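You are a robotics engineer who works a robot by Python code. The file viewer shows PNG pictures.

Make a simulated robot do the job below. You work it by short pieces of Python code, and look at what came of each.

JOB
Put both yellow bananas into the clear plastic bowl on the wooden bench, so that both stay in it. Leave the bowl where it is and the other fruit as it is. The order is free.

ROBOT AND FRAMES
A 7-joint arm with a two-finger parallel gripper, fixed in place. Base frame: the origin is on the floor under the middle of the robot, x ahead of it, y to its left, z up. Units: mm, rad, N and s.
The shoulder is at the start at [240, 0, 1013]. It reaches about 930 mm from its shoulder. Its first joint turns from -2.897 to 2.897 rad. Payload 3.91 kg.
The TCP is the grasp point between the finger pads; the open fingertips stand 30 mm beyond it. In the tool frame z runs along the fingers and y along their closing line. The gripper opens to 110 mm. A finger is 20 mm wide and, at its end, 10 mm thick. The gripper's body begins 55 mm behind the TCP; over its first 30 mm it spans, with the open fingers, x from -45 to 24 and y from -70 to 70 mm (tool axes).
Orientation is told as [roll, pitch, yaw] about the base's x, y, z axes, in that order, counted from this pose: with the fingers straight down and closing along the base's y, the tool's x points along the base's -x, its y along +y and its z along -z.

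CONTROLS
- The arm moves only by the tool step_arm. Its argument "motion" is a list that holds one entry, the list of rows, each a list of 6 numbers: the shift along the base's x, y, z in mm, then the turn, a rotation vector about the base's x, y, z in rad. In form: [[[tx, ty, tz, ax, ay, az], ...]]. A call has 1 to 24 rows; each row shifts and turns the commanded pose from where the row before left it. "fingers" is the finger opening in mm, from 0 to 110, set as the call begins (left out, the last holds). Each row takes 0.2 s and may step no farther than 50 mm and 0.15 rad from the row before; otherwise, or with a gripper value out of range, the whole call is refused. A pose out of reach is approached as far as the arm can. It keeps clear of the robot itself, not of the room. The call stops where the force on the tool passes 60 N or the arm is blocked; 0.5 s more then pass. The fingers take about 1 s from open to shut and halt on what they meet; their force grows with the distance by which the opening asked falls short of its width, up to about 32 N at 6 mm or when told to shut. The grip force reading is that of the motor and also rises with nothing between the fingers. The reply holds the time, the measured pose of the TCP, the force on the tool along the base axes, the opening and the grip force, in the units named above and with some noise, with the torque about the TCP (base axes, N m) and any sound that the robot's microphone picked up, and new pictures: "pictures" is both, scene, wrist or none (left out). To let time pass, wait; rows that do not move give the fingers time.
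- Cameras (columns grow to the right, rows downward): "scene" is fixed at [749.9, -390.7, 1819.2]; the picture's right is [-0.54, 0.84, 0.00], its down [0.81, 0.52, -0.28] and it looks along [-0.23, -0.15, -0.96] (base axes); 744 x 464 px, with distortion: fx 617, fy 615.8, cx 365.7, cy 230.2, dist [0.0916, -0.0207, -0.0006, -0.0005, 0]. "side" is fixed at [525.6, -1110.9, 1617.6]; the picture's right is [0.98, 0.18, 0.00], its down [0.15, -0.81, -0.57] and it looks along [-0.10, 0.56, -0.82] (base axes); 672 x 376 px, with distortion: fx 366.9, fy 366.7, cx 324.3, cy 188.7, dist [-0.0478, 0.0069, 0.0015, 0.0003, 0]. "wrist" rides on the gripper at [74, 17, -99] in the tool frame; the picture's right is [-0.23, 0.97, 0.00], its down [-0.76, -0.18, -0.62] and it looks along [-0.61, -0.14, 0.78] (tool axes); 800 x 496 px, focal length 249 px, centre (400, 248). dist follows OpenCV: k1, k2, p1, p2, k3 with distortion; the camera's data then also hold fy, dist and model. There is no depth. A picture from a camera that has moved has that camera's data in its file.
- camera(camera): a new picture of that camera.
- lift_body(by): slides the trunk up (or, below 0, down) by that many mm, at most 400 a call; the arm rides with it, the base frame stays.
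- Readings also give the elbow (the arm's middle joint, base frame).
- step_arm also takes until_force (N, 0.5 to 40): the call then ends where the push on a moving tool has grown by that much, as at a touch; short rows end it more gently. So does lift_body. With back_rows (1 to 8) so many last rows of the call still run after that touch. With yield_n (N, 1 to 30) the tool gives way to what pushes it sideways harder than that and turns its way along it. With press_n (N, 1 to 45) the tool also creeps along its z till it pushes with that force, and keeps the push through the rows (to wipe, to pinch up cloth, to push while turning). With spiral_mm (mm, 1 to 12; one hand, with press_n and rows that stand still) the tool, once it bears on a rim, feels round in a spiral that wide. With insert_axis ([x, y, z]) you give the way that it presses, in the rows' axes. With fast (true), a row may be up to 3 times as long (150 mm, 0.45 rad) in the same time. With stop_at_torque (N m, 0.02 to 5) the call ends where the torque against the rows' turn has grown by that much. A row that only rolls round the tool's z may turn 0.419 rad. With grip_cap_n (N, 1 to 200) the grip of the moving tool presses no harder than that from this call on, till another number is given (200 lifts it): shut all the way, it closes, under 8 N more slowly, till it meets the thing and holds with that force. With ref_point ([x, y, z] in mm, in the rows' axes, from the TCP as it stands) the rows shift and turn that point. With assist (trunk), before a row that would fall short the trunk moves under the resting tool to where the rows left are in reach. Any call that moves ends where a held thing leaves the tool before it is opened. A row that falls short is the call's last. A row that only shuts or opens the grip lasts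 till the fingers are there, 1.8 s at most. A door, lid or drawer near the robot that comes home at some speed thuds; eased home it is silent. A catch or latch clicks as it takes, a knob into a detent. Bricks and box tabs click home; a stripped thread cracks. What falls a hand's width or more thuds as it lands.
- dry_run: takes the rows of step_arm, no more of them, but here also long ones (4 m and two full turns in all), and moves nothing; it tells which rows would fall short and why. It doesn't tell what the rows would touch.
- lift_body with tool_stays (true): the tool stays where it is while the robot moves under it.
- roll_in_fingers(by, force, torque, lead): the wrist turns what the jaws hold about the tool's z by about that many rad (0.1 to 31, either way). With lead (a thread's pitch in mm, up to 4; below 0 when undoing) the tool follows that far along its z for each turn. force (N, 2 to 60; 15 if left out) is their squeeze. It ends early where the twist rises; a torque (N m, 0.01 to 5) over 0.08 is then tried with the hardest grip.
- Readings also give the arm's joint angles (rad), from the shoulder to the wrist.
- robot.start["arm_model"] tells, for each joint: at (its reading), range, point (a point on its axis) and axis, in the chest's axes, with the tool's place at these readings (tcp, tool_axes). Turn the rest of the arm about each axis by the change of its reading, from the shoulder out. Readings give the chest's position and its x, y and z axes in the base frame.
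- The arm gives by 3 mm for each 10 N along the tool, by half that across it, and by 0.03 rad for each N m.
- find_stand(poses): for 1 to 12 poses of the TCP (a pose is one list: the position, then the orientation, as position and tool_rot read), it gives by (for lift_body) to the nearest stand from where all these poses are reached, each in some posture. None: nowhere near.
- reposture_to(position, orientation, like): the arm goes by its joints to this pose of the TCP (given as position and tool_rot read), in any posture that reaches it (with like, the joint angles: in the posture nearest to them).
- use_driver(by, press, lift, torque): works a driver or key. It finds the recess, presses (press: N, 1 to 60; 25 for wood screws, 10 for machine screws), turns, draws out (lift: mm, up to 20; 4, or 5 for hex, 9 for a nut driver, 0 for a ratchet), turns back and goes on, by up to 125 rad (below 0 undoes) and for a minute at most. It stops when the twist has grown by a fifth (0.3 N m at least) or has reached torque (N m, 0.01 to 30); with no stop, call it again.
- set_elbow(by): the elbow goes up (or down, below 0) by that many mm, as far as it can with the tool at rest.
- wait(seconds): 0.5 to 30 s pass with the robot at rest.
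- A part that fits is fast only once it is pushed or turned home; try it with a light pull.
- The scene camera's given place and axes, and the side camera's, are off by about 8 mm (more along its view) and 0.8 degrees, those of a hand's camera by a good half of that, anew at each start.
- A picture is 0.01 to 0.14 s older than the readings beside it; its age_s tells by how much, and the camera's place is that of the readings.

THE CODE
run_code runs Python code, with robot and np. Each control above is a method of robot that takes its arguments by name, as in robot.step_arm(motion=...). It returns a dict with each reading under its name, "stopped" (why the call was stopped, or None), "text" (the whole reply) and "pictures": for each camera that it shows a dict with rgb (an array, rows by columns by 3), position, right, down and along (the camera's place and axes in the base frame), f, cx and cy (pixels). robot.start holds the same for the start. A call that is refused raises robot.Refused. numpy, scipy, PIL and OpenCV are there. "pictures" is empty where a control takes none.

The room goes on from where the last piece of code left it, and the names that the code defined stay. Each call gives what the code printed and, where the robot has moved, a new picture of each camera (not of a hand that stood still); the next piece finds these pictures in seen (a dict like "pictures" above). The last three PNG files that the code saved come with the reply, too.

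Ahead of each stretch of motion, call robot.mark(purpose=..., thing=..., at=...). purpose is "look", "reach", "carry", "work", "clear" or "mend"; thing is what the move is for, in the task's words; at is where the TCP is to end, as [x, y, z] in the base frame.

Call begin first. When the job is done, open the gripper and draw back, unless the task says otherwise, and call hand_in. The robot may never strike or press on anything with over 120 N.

Request:
begin()

```text
The code runs in /workdir/runs/start0.
t: 0.0
position: [101.5, -395.0, 1055.9]
tool_rot: [-0.001, -0.001, 0.001]
wrist_force: [0.2, 0.2, -0.6]
torque: [-0.01, 0.0, 0.0]
grip_width: 110.1
grasp_force: 0.1
joint angles: [0.909, 1.881, 1.127, 1.861, 1.126, 1.88, 0.23]
elbow: [423.0, -284.2, 1135.8]
trunk travel left (down, up): [-528.0, 155.0]
chest position: [140.8, 0.9, 1012.8]
chest axes: [[1.0, 0.0, 0.0], [0.0, 1.0, 0.0], [0.0, 0.0, 1.0]]
at 0 s; pictures: scene, wrist, side
```

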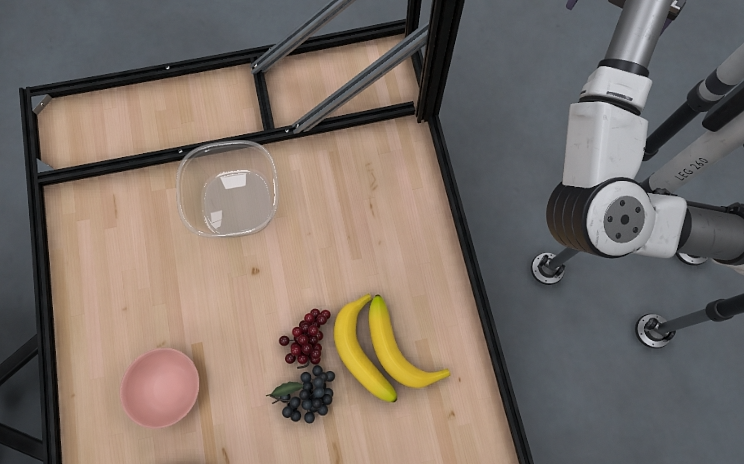

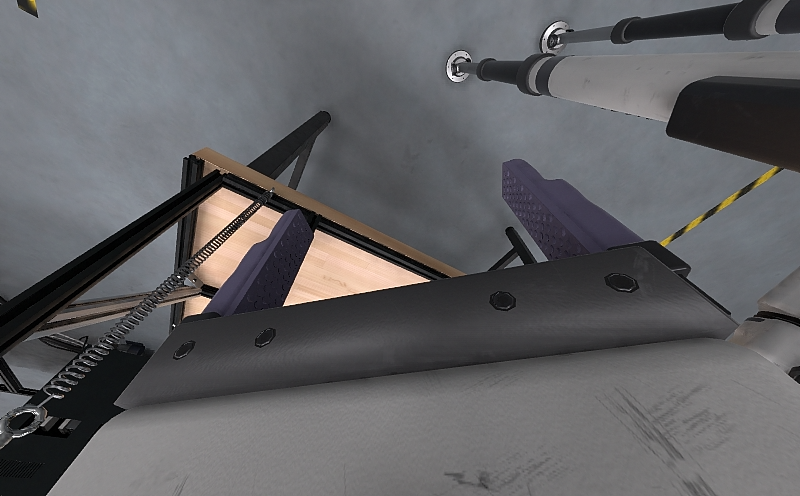

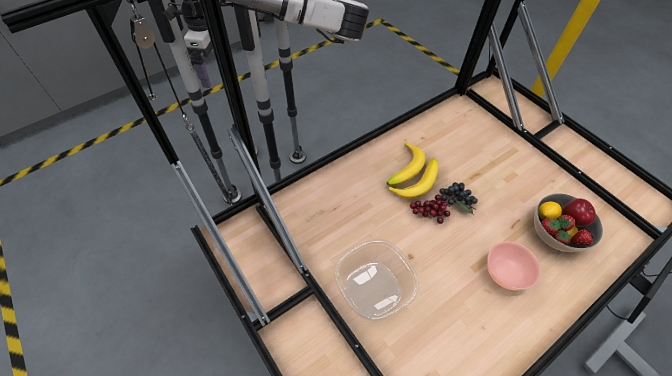

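```python
from PIL import Image
import cv2
S=robot.start
print(S.keys())
for k,v in S['pictures'].items():
    print(k,{a:(b if a!='rgb' else b.shape) for a,b in v.items()})
print(S['arm_model'])
def crop(p,box,s,name):
    im=Image.fromarray(p['rgb']).crop(box); im=im.resize((im.width*s,im.height*s),Image.BICUBIC); im.save(name)
P=S['pictures']
crop(P['scene'],(0,0,744,464),2,'a.png')
crop(P['side'],(0,0,672,376),2,'b.png')
crop(P['wrist'],(0,0,800,496),2,'c.png')
```

```text
dict_keys(['stopped', 'text', 't', 'position', 'tool_rot', 'wrist_force', 'torque', 'grip_width', 'grasp_force', 'joint angles', 'elbow', 'trunk travel left (down, up)', 'chest position', 'chest axes', 'pictures', 'arm_model'])
scene {'position': array([ 749.9, -390.7, 1819.2]), 'right': array([-0.5368,  0.8437,  0.    ]), 'down': array([ 0.8108,  0.5158, -0.2768]), 'along': array([-0.2336, -0.1486, -0.9609]), 'f': 617.0, 'cx': 365.7, 'cy': 230.2, 'fy': 615.8, 'dist': array([ 0.0916, -0.0207, -0.0006, -0.0005,  0.    ]), 'model': 'radial', 'age_s': 0.052, 'rgb': (464, 744, 3)}
wrist {'position': array([  28.4, -378.8, 1154.9]), 'right': array([2.275e-01, 9.737e-01, 2.000e-04]), 'down': array([ 0.761 , -0.1779,  0.6239]), 'along': array([ 0.6076, -0.1418, -0.7815]), 'f': 249.2, 'cx': 400.0, 'cy': 248.0, 'age_s': 0.024, 'rgb': (496, 800, 3)}
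side {'position': array([  525.6, -1110.9,  1617.6]), 'right': array([0.9832, 0.1826, 0.    ]), 'down': array([ 0.1506, -0.8105, -0.5661]), 'along': array([-0.1034,  0.5566, -0.8243]), 'f': 366.9, 'cx': 324.3, 'cy': 188.7, 'fy': 366.7, 'dist': array([-0.0478,  0.0069,  0.0015,  0.0003,  0.    ]), 'model': 'radial', 'age_s': 0.036, 'rgb': (376, 672, 3)}
{'at': [0.90897, 1.88129, 1.12801, 1.86122, 1.12644, 1.87902, 0.23091], 'range': [[-2.86234, 2.86234], [-1.15192, 2.16421], [-2.56563, 2.56563], [0.03491, 2.56563], [-2.86234, 2.86234], [-2.00713, 2.00713], [-3.00197, 3.00197]], 'point': [[100.0, 0.0, 100.0], [100.0, 0.0, 0.0], [163.2, -81.1, 33.0], [282.7, -286.4, 124.4], [187.6, -341.4, 173.8], [-39.5, -394.8, 248.0], [-39.5, -394.8, 178.0]], 'axis': [[0.0, 0.0, -1.0], [-0.7889, -0.6145, 0.0], [0.5852, -0.7512, 0.3055], [-0.1683, -0.4811, -0.8604], [-0.9276, -0.218, 0.3033], [0.2288, -0.9735, 0.0], [0.0, 0.0, -1.0]], 'slides': [False, False, False, False, False, False, False], 'tcp': [-39.5, -394.8, 43.0], 'tool_axes': [[-1.0, 0.0, 0.0], [0.0, 1.0, 0.0], [0.0, 0.0, -1.0]]}
at 0 s; pictures: a.png, b.png, c.png
```

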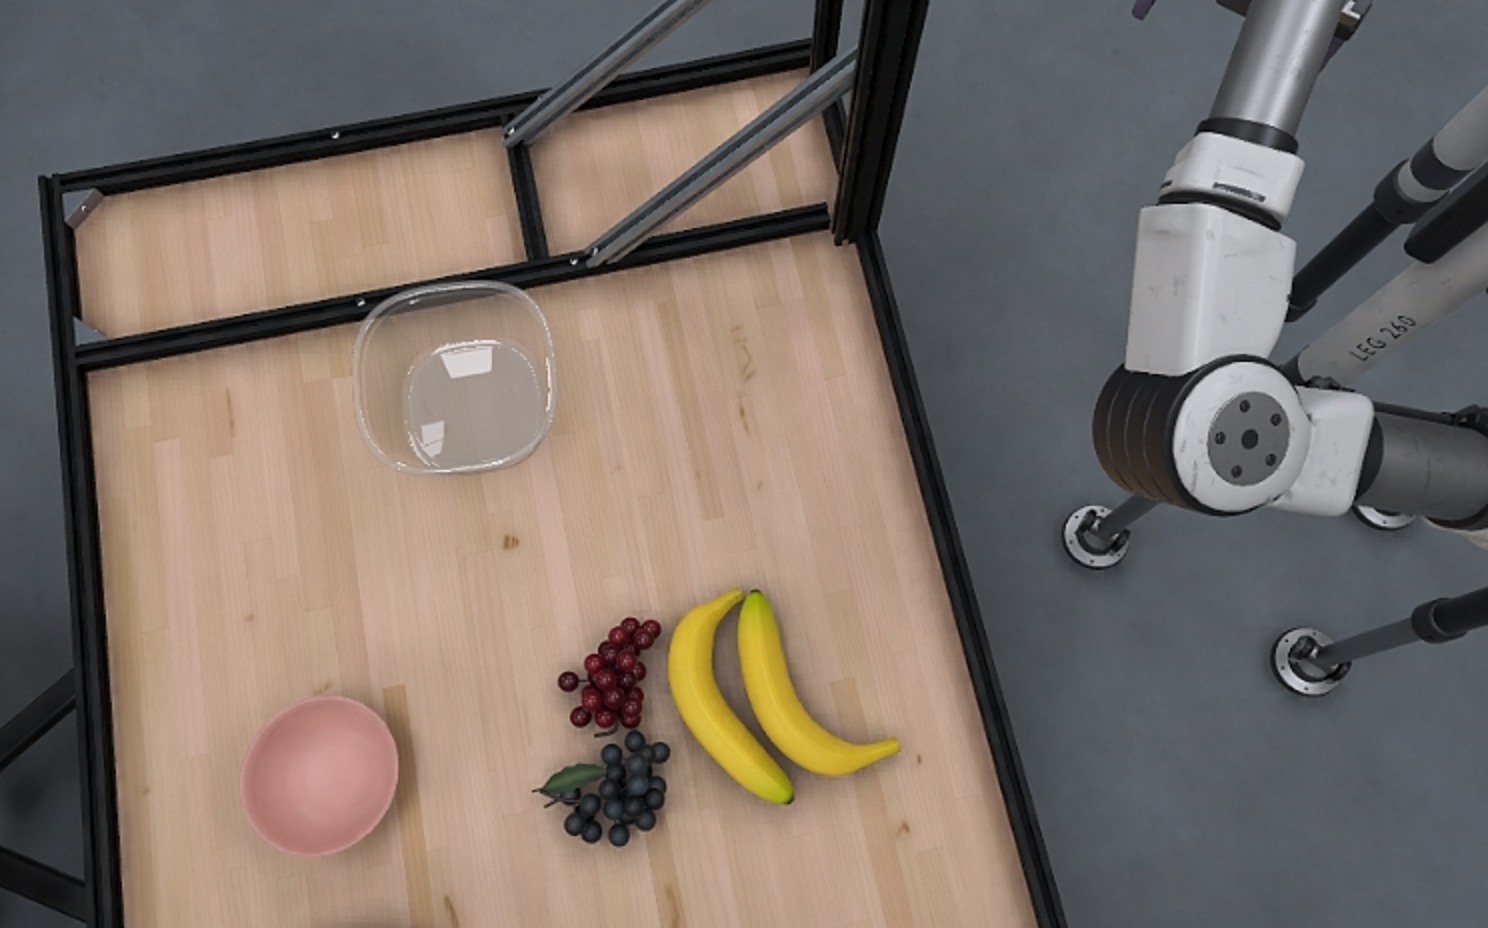

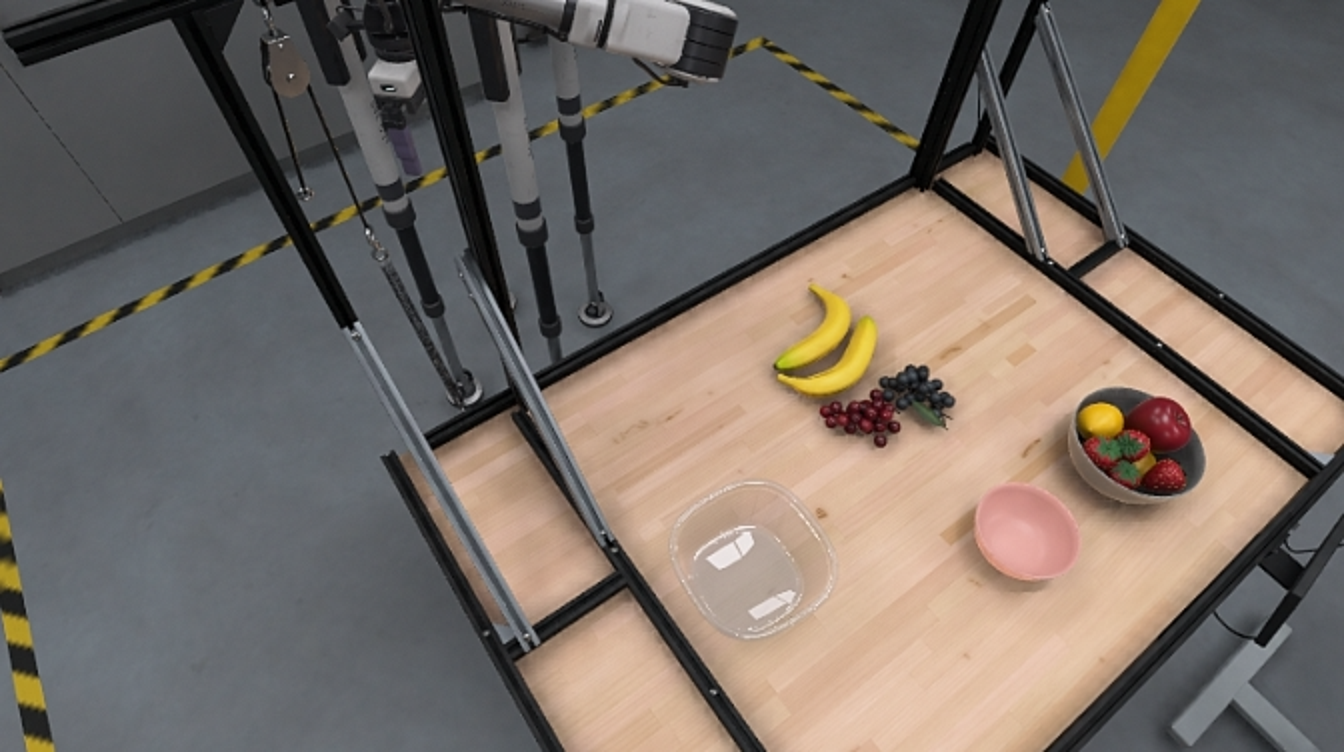

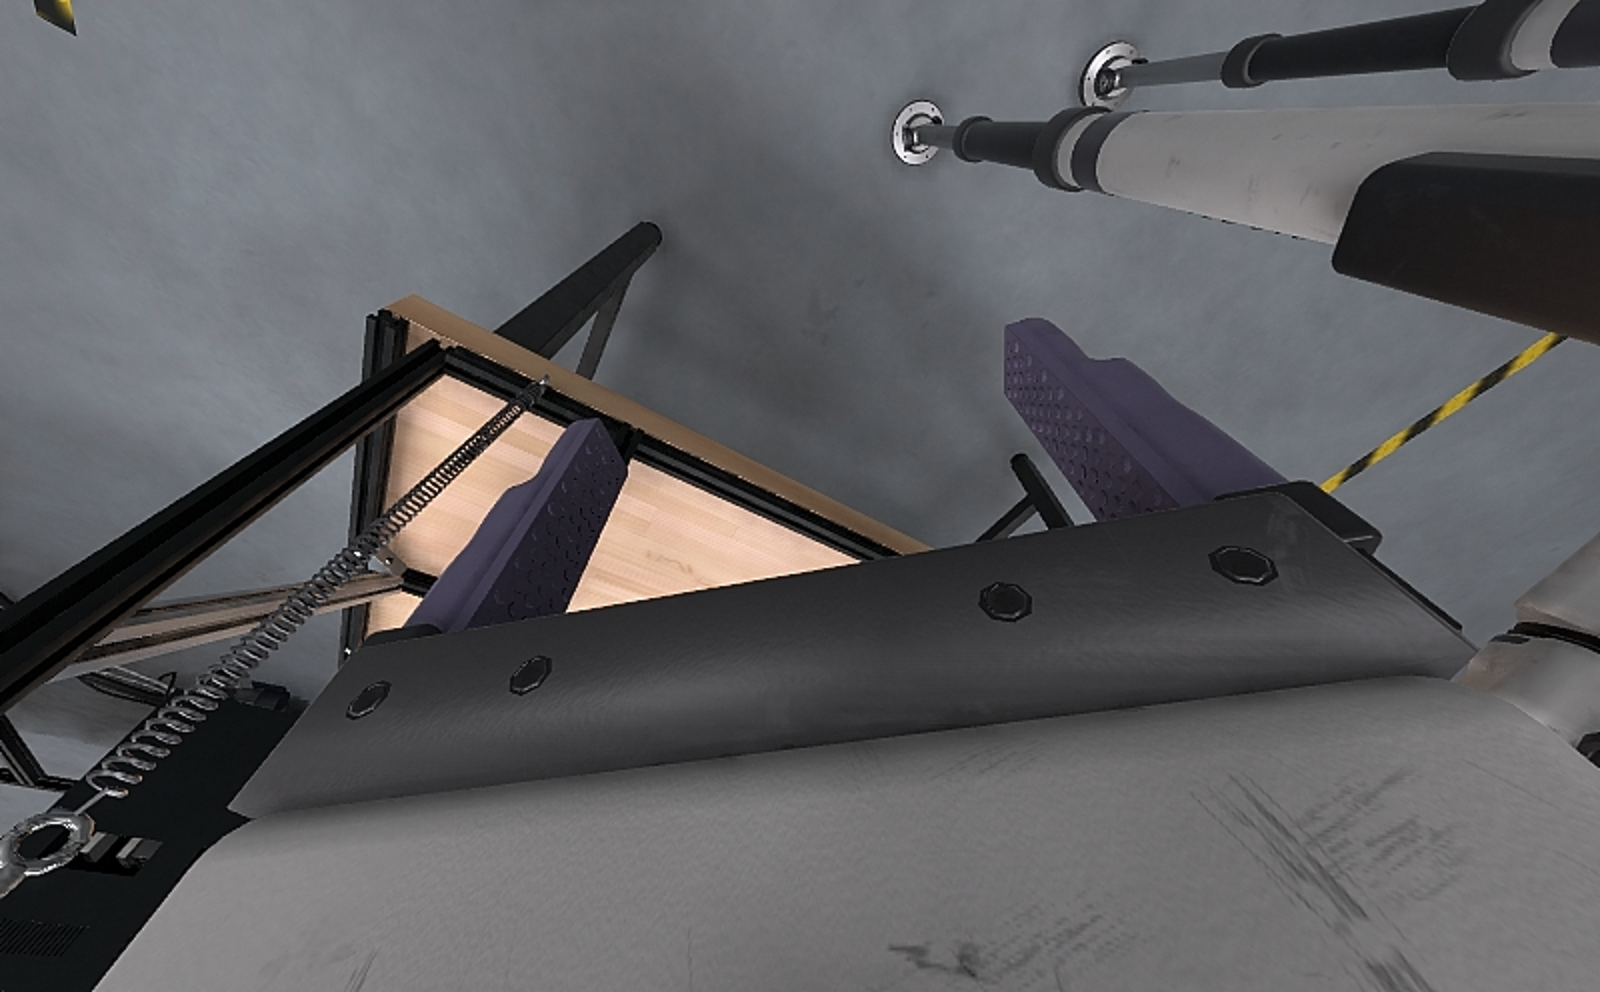

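```python
np.set_printoptions(precision=1,suppress=True)
def ray(p,uv):
    K=np.array([[p['f'],0,p['cx']],[0,p.get('fy',p['f']),p['cy']],[0,0,1.]])
    d=np.array(p.get('dist',np.zeros(5)),float)
    n=cv2.undistortPoints(np.array([[uv]],float),K,d)[0,0]
    v=n[0]*np.array(p['right'])+n[1]*np.array(p['down'])+np.array(p['along'])
    return np.array(p['position'],float),v/np.linalg.norm(v)
def proj(p,X):
    X=np.atleast_2d(np.array(X,float))-p['position']
    c=np.stack([X@p['right'],X@p['down'],X@p['along']],1)
    K=np.array([[p['f'],0,p['cx']],[0,p.get('fy',p['f']),p['cy']],[0,0,1.]])
    d=np.array(p.get('dist',np.zeros(5)),float)
    return cv2.projectPoints(c,np.zeros(3),np.zeros(3),K,d)[0][:,0]
def tri(*obs):
    A=np.zeros((3,3));b=np.zeros(3);R=[]
    for p,uv in obs:
        o,v=ray(p,uv);M=np.eye(3)-np.outer(v,v);A+=M;b+=M@o;R.append((o,M))
    X=np.linalg.solve(A,b)
    return X,[round(float(np.linalg.norm(M@(X-o))),1) for o,M in R]
def onz(p,uv,z):
    o,v=ray(p,uv);return o+v*(z-o[2])/v[2]
sc,sd,wr=P['scene'],P['side'],P['wrist']
pairs={'knot':((510,542),(821,513)),'greenA':((755,592),(776,366)),'stemA':((898,745),(812,286)),'stemB':((740,593),(780,377)),'tipB':((790,800),(869,318)),
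'lonegrape':((568,681),(880,440)),'bolt':((361,302),(714,691)),'bolt2':((574,261),(614,548)),'bolt3':((335,134),(487,633)),'knot2':((903,828),(846,275)),'pink':((320,776),(1027,531)),'bowlc':((455,377),(753,559))}
for k,(a,b) in pairs.items():
    print(k,*tri((sc,np.array(a)/2-.25),(sd,np.array(b)/2-.25)))
crop(sc,(250,270,480,440),6,'a.png')
crop(sd,(370,125,500,235),10,'b.png')
crop(sd,(0,0,330,340),4,'c.png')
```

```text
knot [ 664.7 -685.3  743.6] [7.7, 7.7]
greenA [ 587.5 -475.7  759.9] [6.2, 6.2]
stemA [ 631.1 -306.4  753.6] [5.7, 5.7]
stemB [ 594.7 -487.3  751.1] [7.1, 7.1]
tipB [ 718.4 -359.9  758.9] [6.5, 6.5]
lonegrape [ 736.8 -570.1  755.9] [6.6, 6.6]
bolt [ 555.8 -927.2  758.4] [9.7, 9.7]
bolt2 [ 414.4 -785.1  758.3] [7.5, 7.5]
bolt3 [ 404.5 -958.2  914.4] [62.2, 62.2]
knot2 [ 684.9 -269.2  749.4] [4.7, 4.7]
pink [ 903.8 -688.8  792.6] [7.7, 7.7]
bowlc [ 578.4 -789.9  814.2] [8.9, 8.9]
at 0 s; pictures: a.png, b.png, c.png
```

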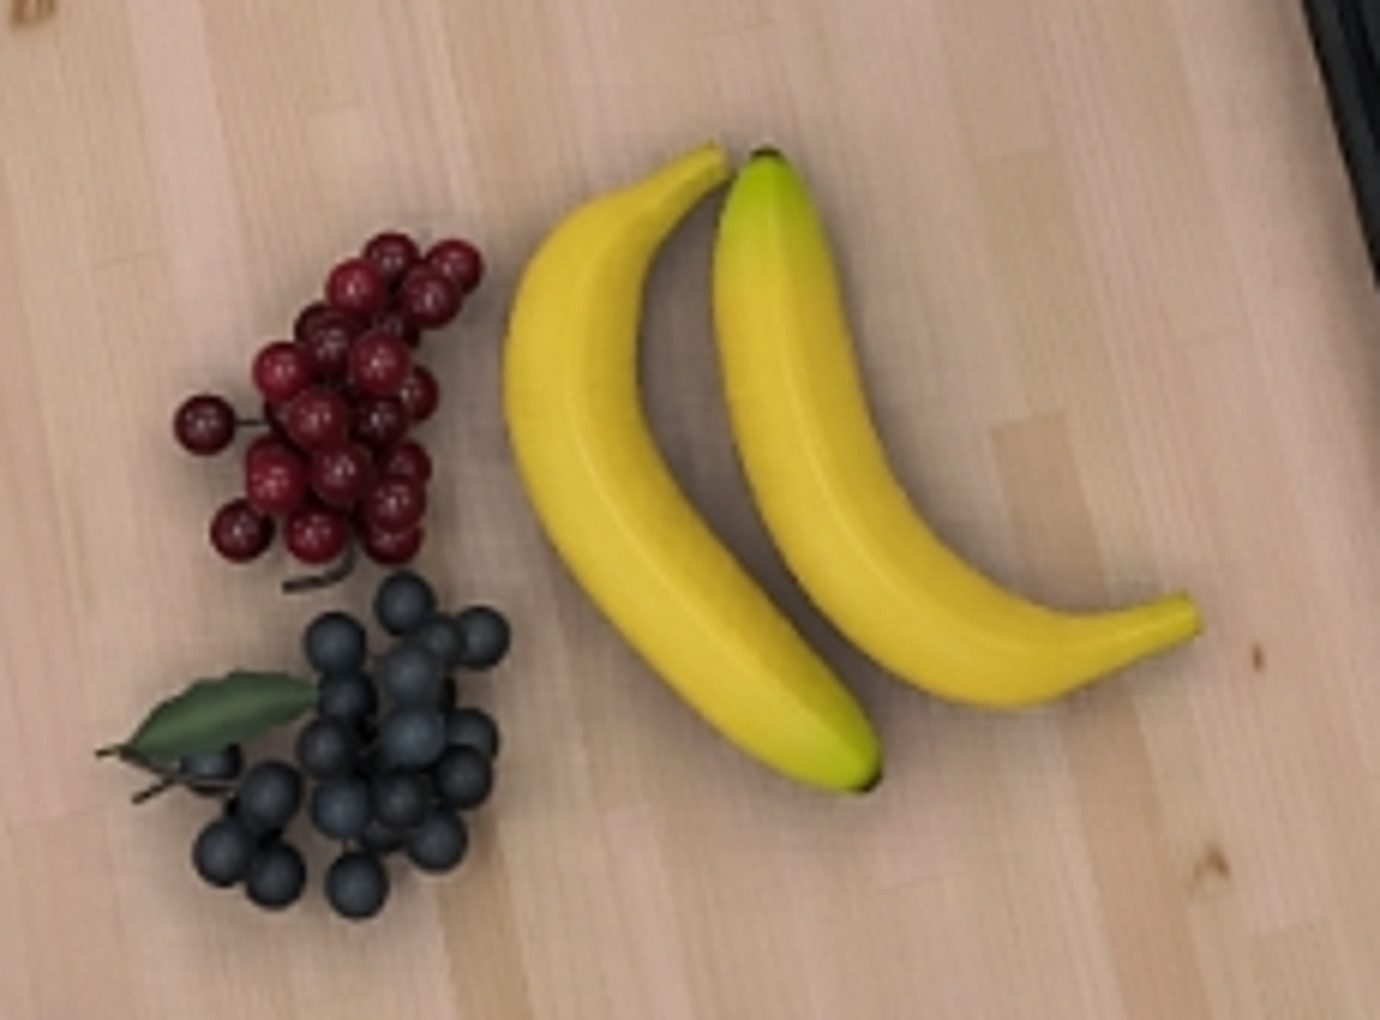

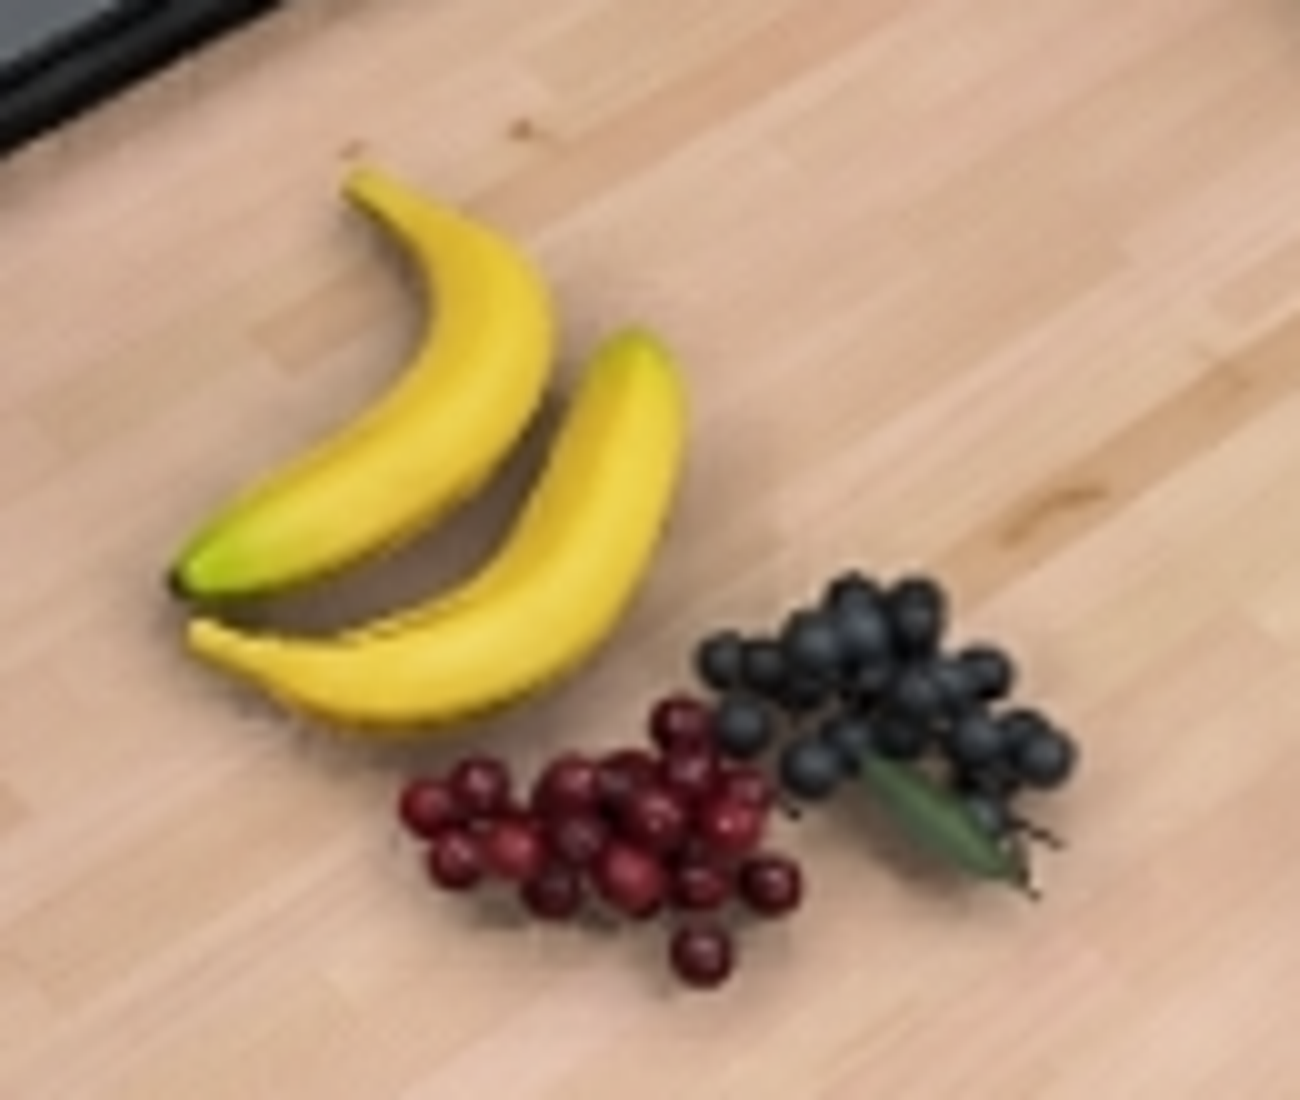

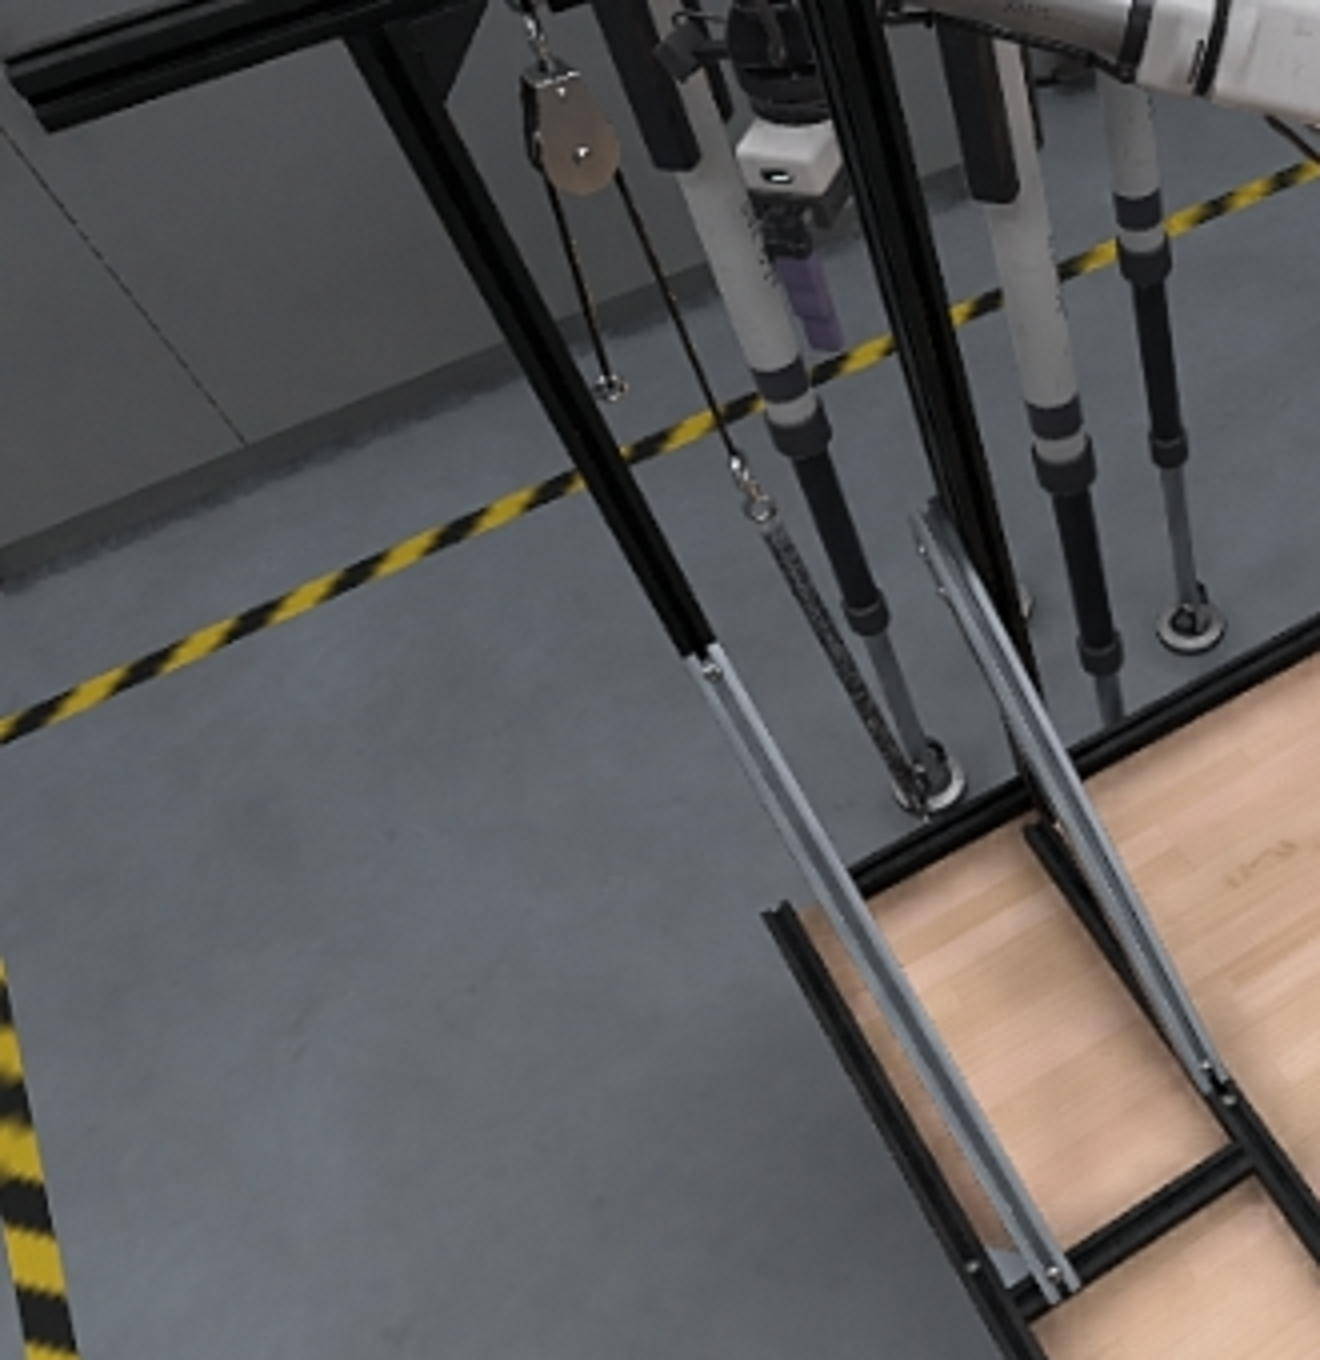

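```python
def avg(cam,n=6):
    ps=[robot.camera(camera=cam)['pictures'][cam] for _ in range(n)]
    p=dict(ps[0]);p['rgb']=np.mean([q['rgb'] for q in ps],0).round().astype(np.uint8);return p
sc=avg('scene');sd=avg('side')
def topdown(p,z,x0,x1,y0,y1,s,name=None,grid=100):
    # columns: +x ; rows: -y
    xs=np.arange(x0,x1,1/s);ys=np.arange(y1,y0,-1/s)
    X,Y=np.meshgrid(xs,ys)
    Q=np.stack([X.ravel(),Y.ravel(),np.full(X.size,z)],1)-p['position']
    c=np.stack([Q@p['right'],Q@p['down'],Q@p['along']],1)
    a=c[:,0]/c[:,2];b=c[:,1]/c[:,2];r2=a*a+b*b
    d=p.get('dist',np.zeros(5))
    k=1+d[0]*r2+d[1]*r2*r2
    u=p['f']*(a*k+2*d[2]*a*b+d[3]*(r2+2*a*a))+p['cx'];v=p.get('fy',p['f'])*(b*k+d[2]*(r2+2*b*b)+2*d[3]*a*b)+p['cy']
    u[c[:,2]<=0]=-1
    im=cv2.remap(p['rgb'],u.reshape(X.shape).astype(np.float32),v.reshape(X.shape).astype(np.float32),cv2.INTER_CUBIC)
    if grid:
        ov=im.copy()
        for x in range(int(np.ceil(x0/grid))*grid,x1,grid):
            cv2.line(ov,(int((x-x0)*s),0),(int((x-x0)*s),im.shape[0]),(0,0,255),1);cv2.putText(ov,str(x),(int((x-x0)*s)+2,12),0,.45,(0,255,255),1)
        for y in range(int(np.ceil(y0/grid))*grid,y1,grid):
            cv2.line(ov,(0,int((y1-y)*s)),(im.shape[1],int((y1-y)*s)),(0,0,255),1);cv2.putText(ov,str(y),(2,int((y1-y)*s)-2),0,.45,(0,255,255),1)
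        im=cv2.addWeighted(ov,.6,im,.4,0)
    if name: Image.fromarray(im).save(name)
    return im
topdown(sc,750,-100,1200,-1200,200,.9,'a.png');topdown(sd,750,-100,1200,-1200,200,.9,'b.png')
crop(sc,(160,120,300,250),8,'c.png')
```

```text
at 0 s; pictures: a.png, b.png, c.png
```

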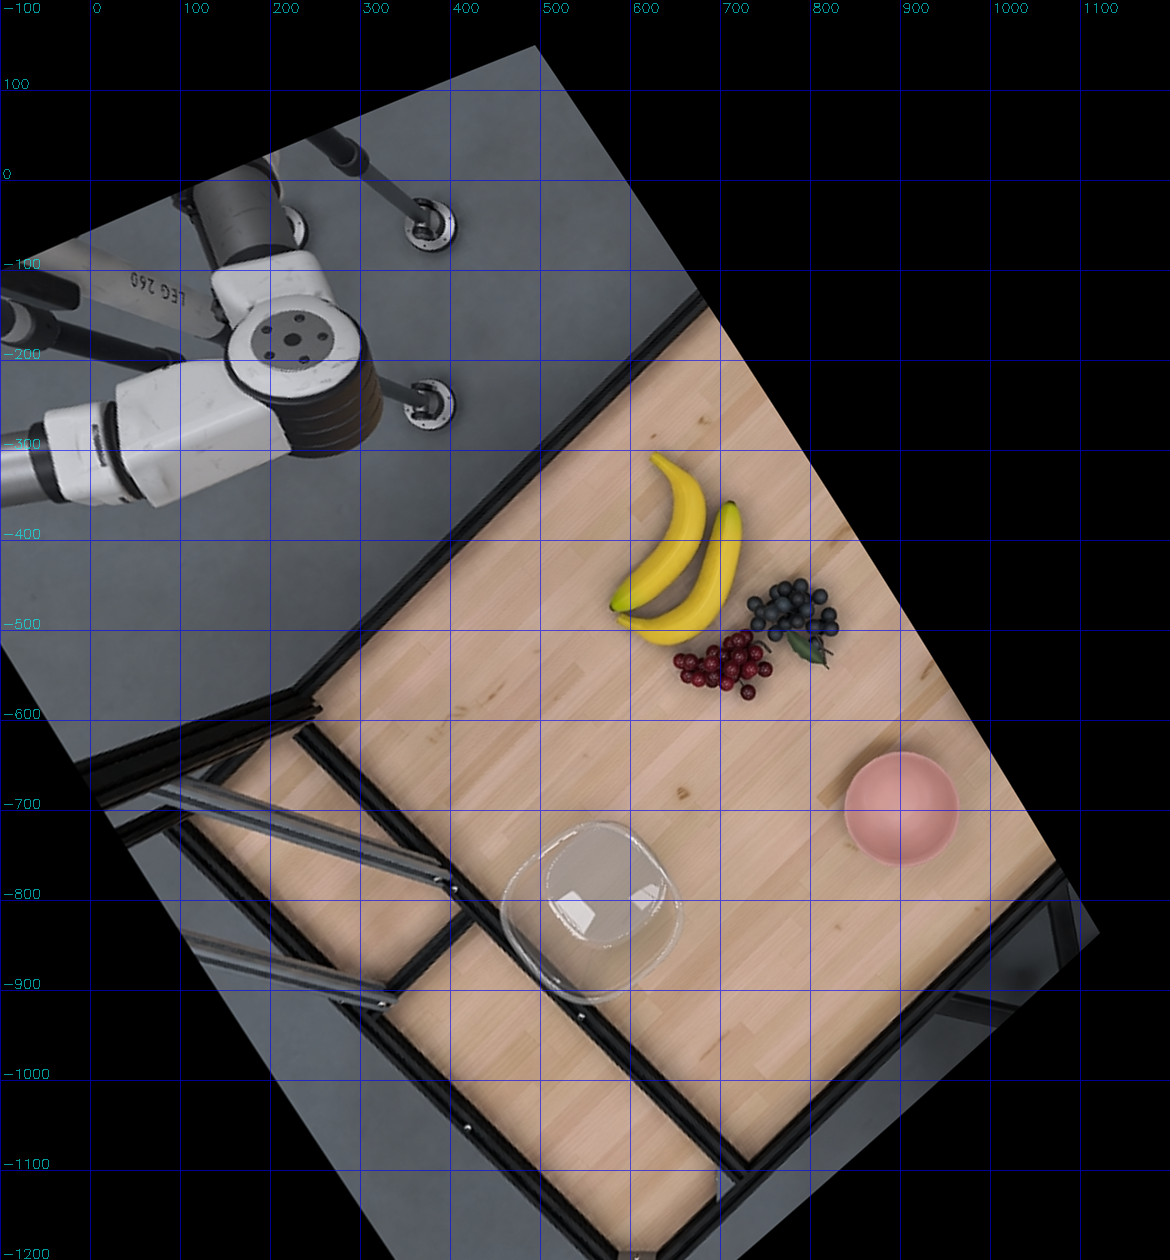

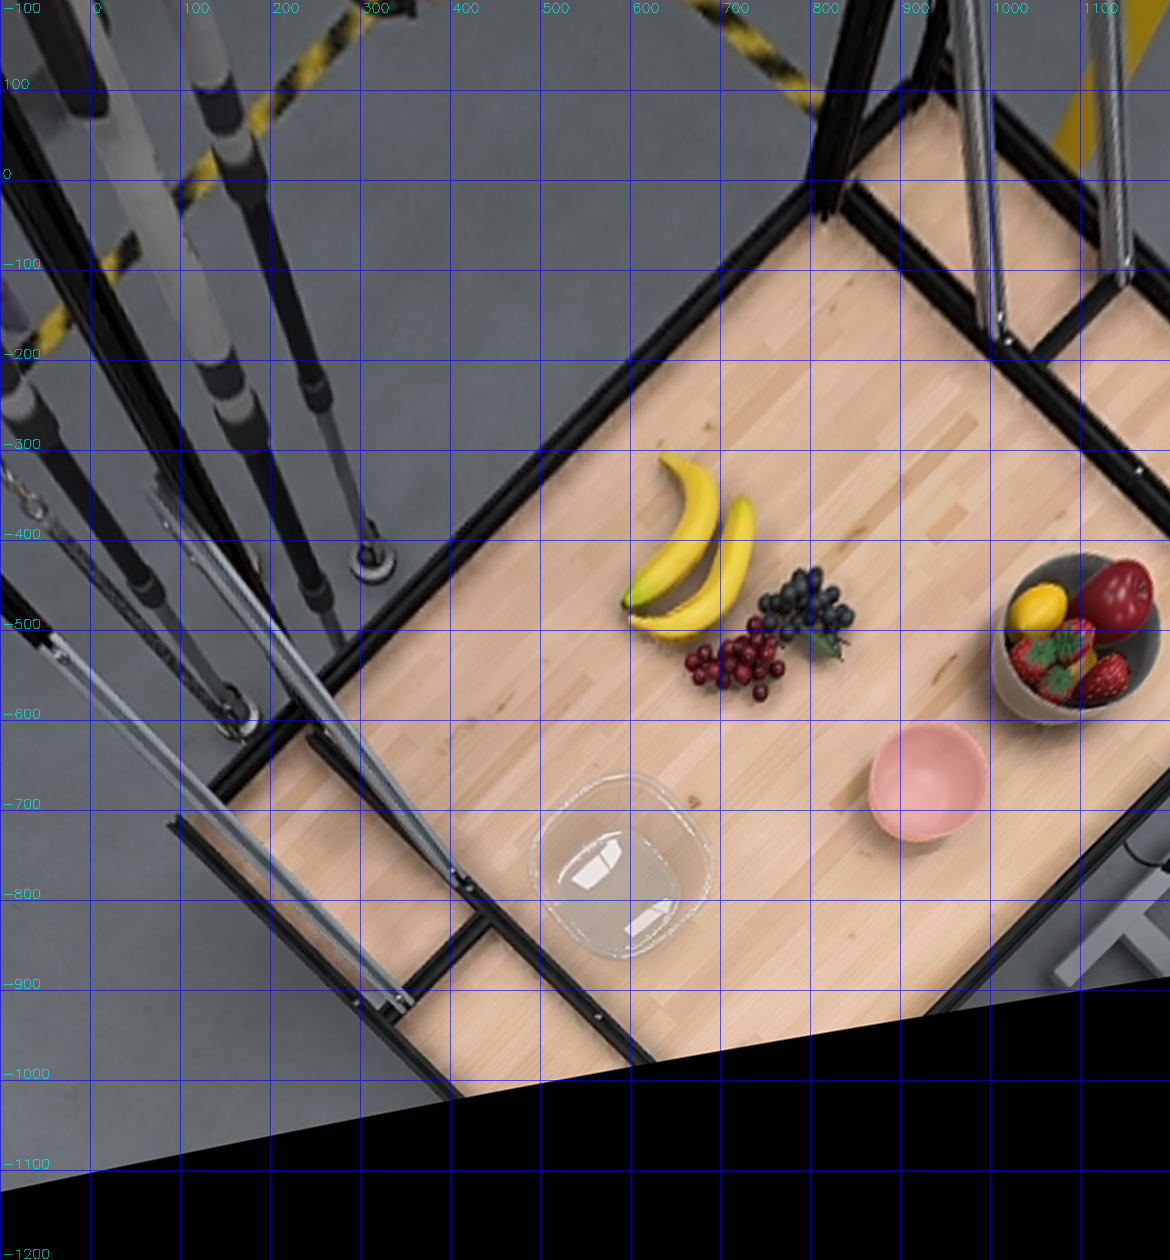

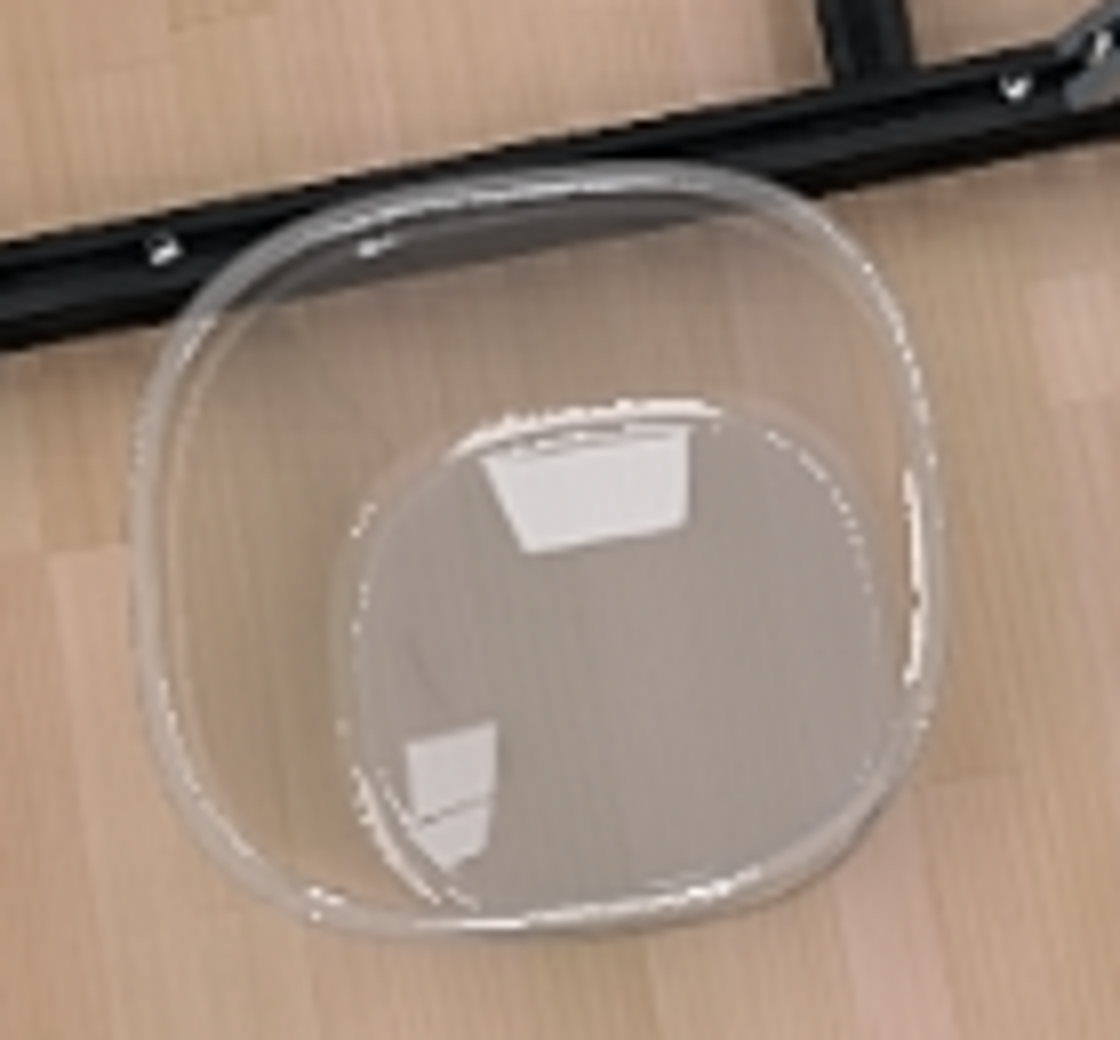

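```python
crop(sd,(320,225,435,335),10,'a.png')
crop(sd,(60,0,380,230),5,'b.png')
crop(sc,(500,0,744,370),4,'c.png')
```

```text
at 0 s; pictures: a.png, b.png, c.png
```

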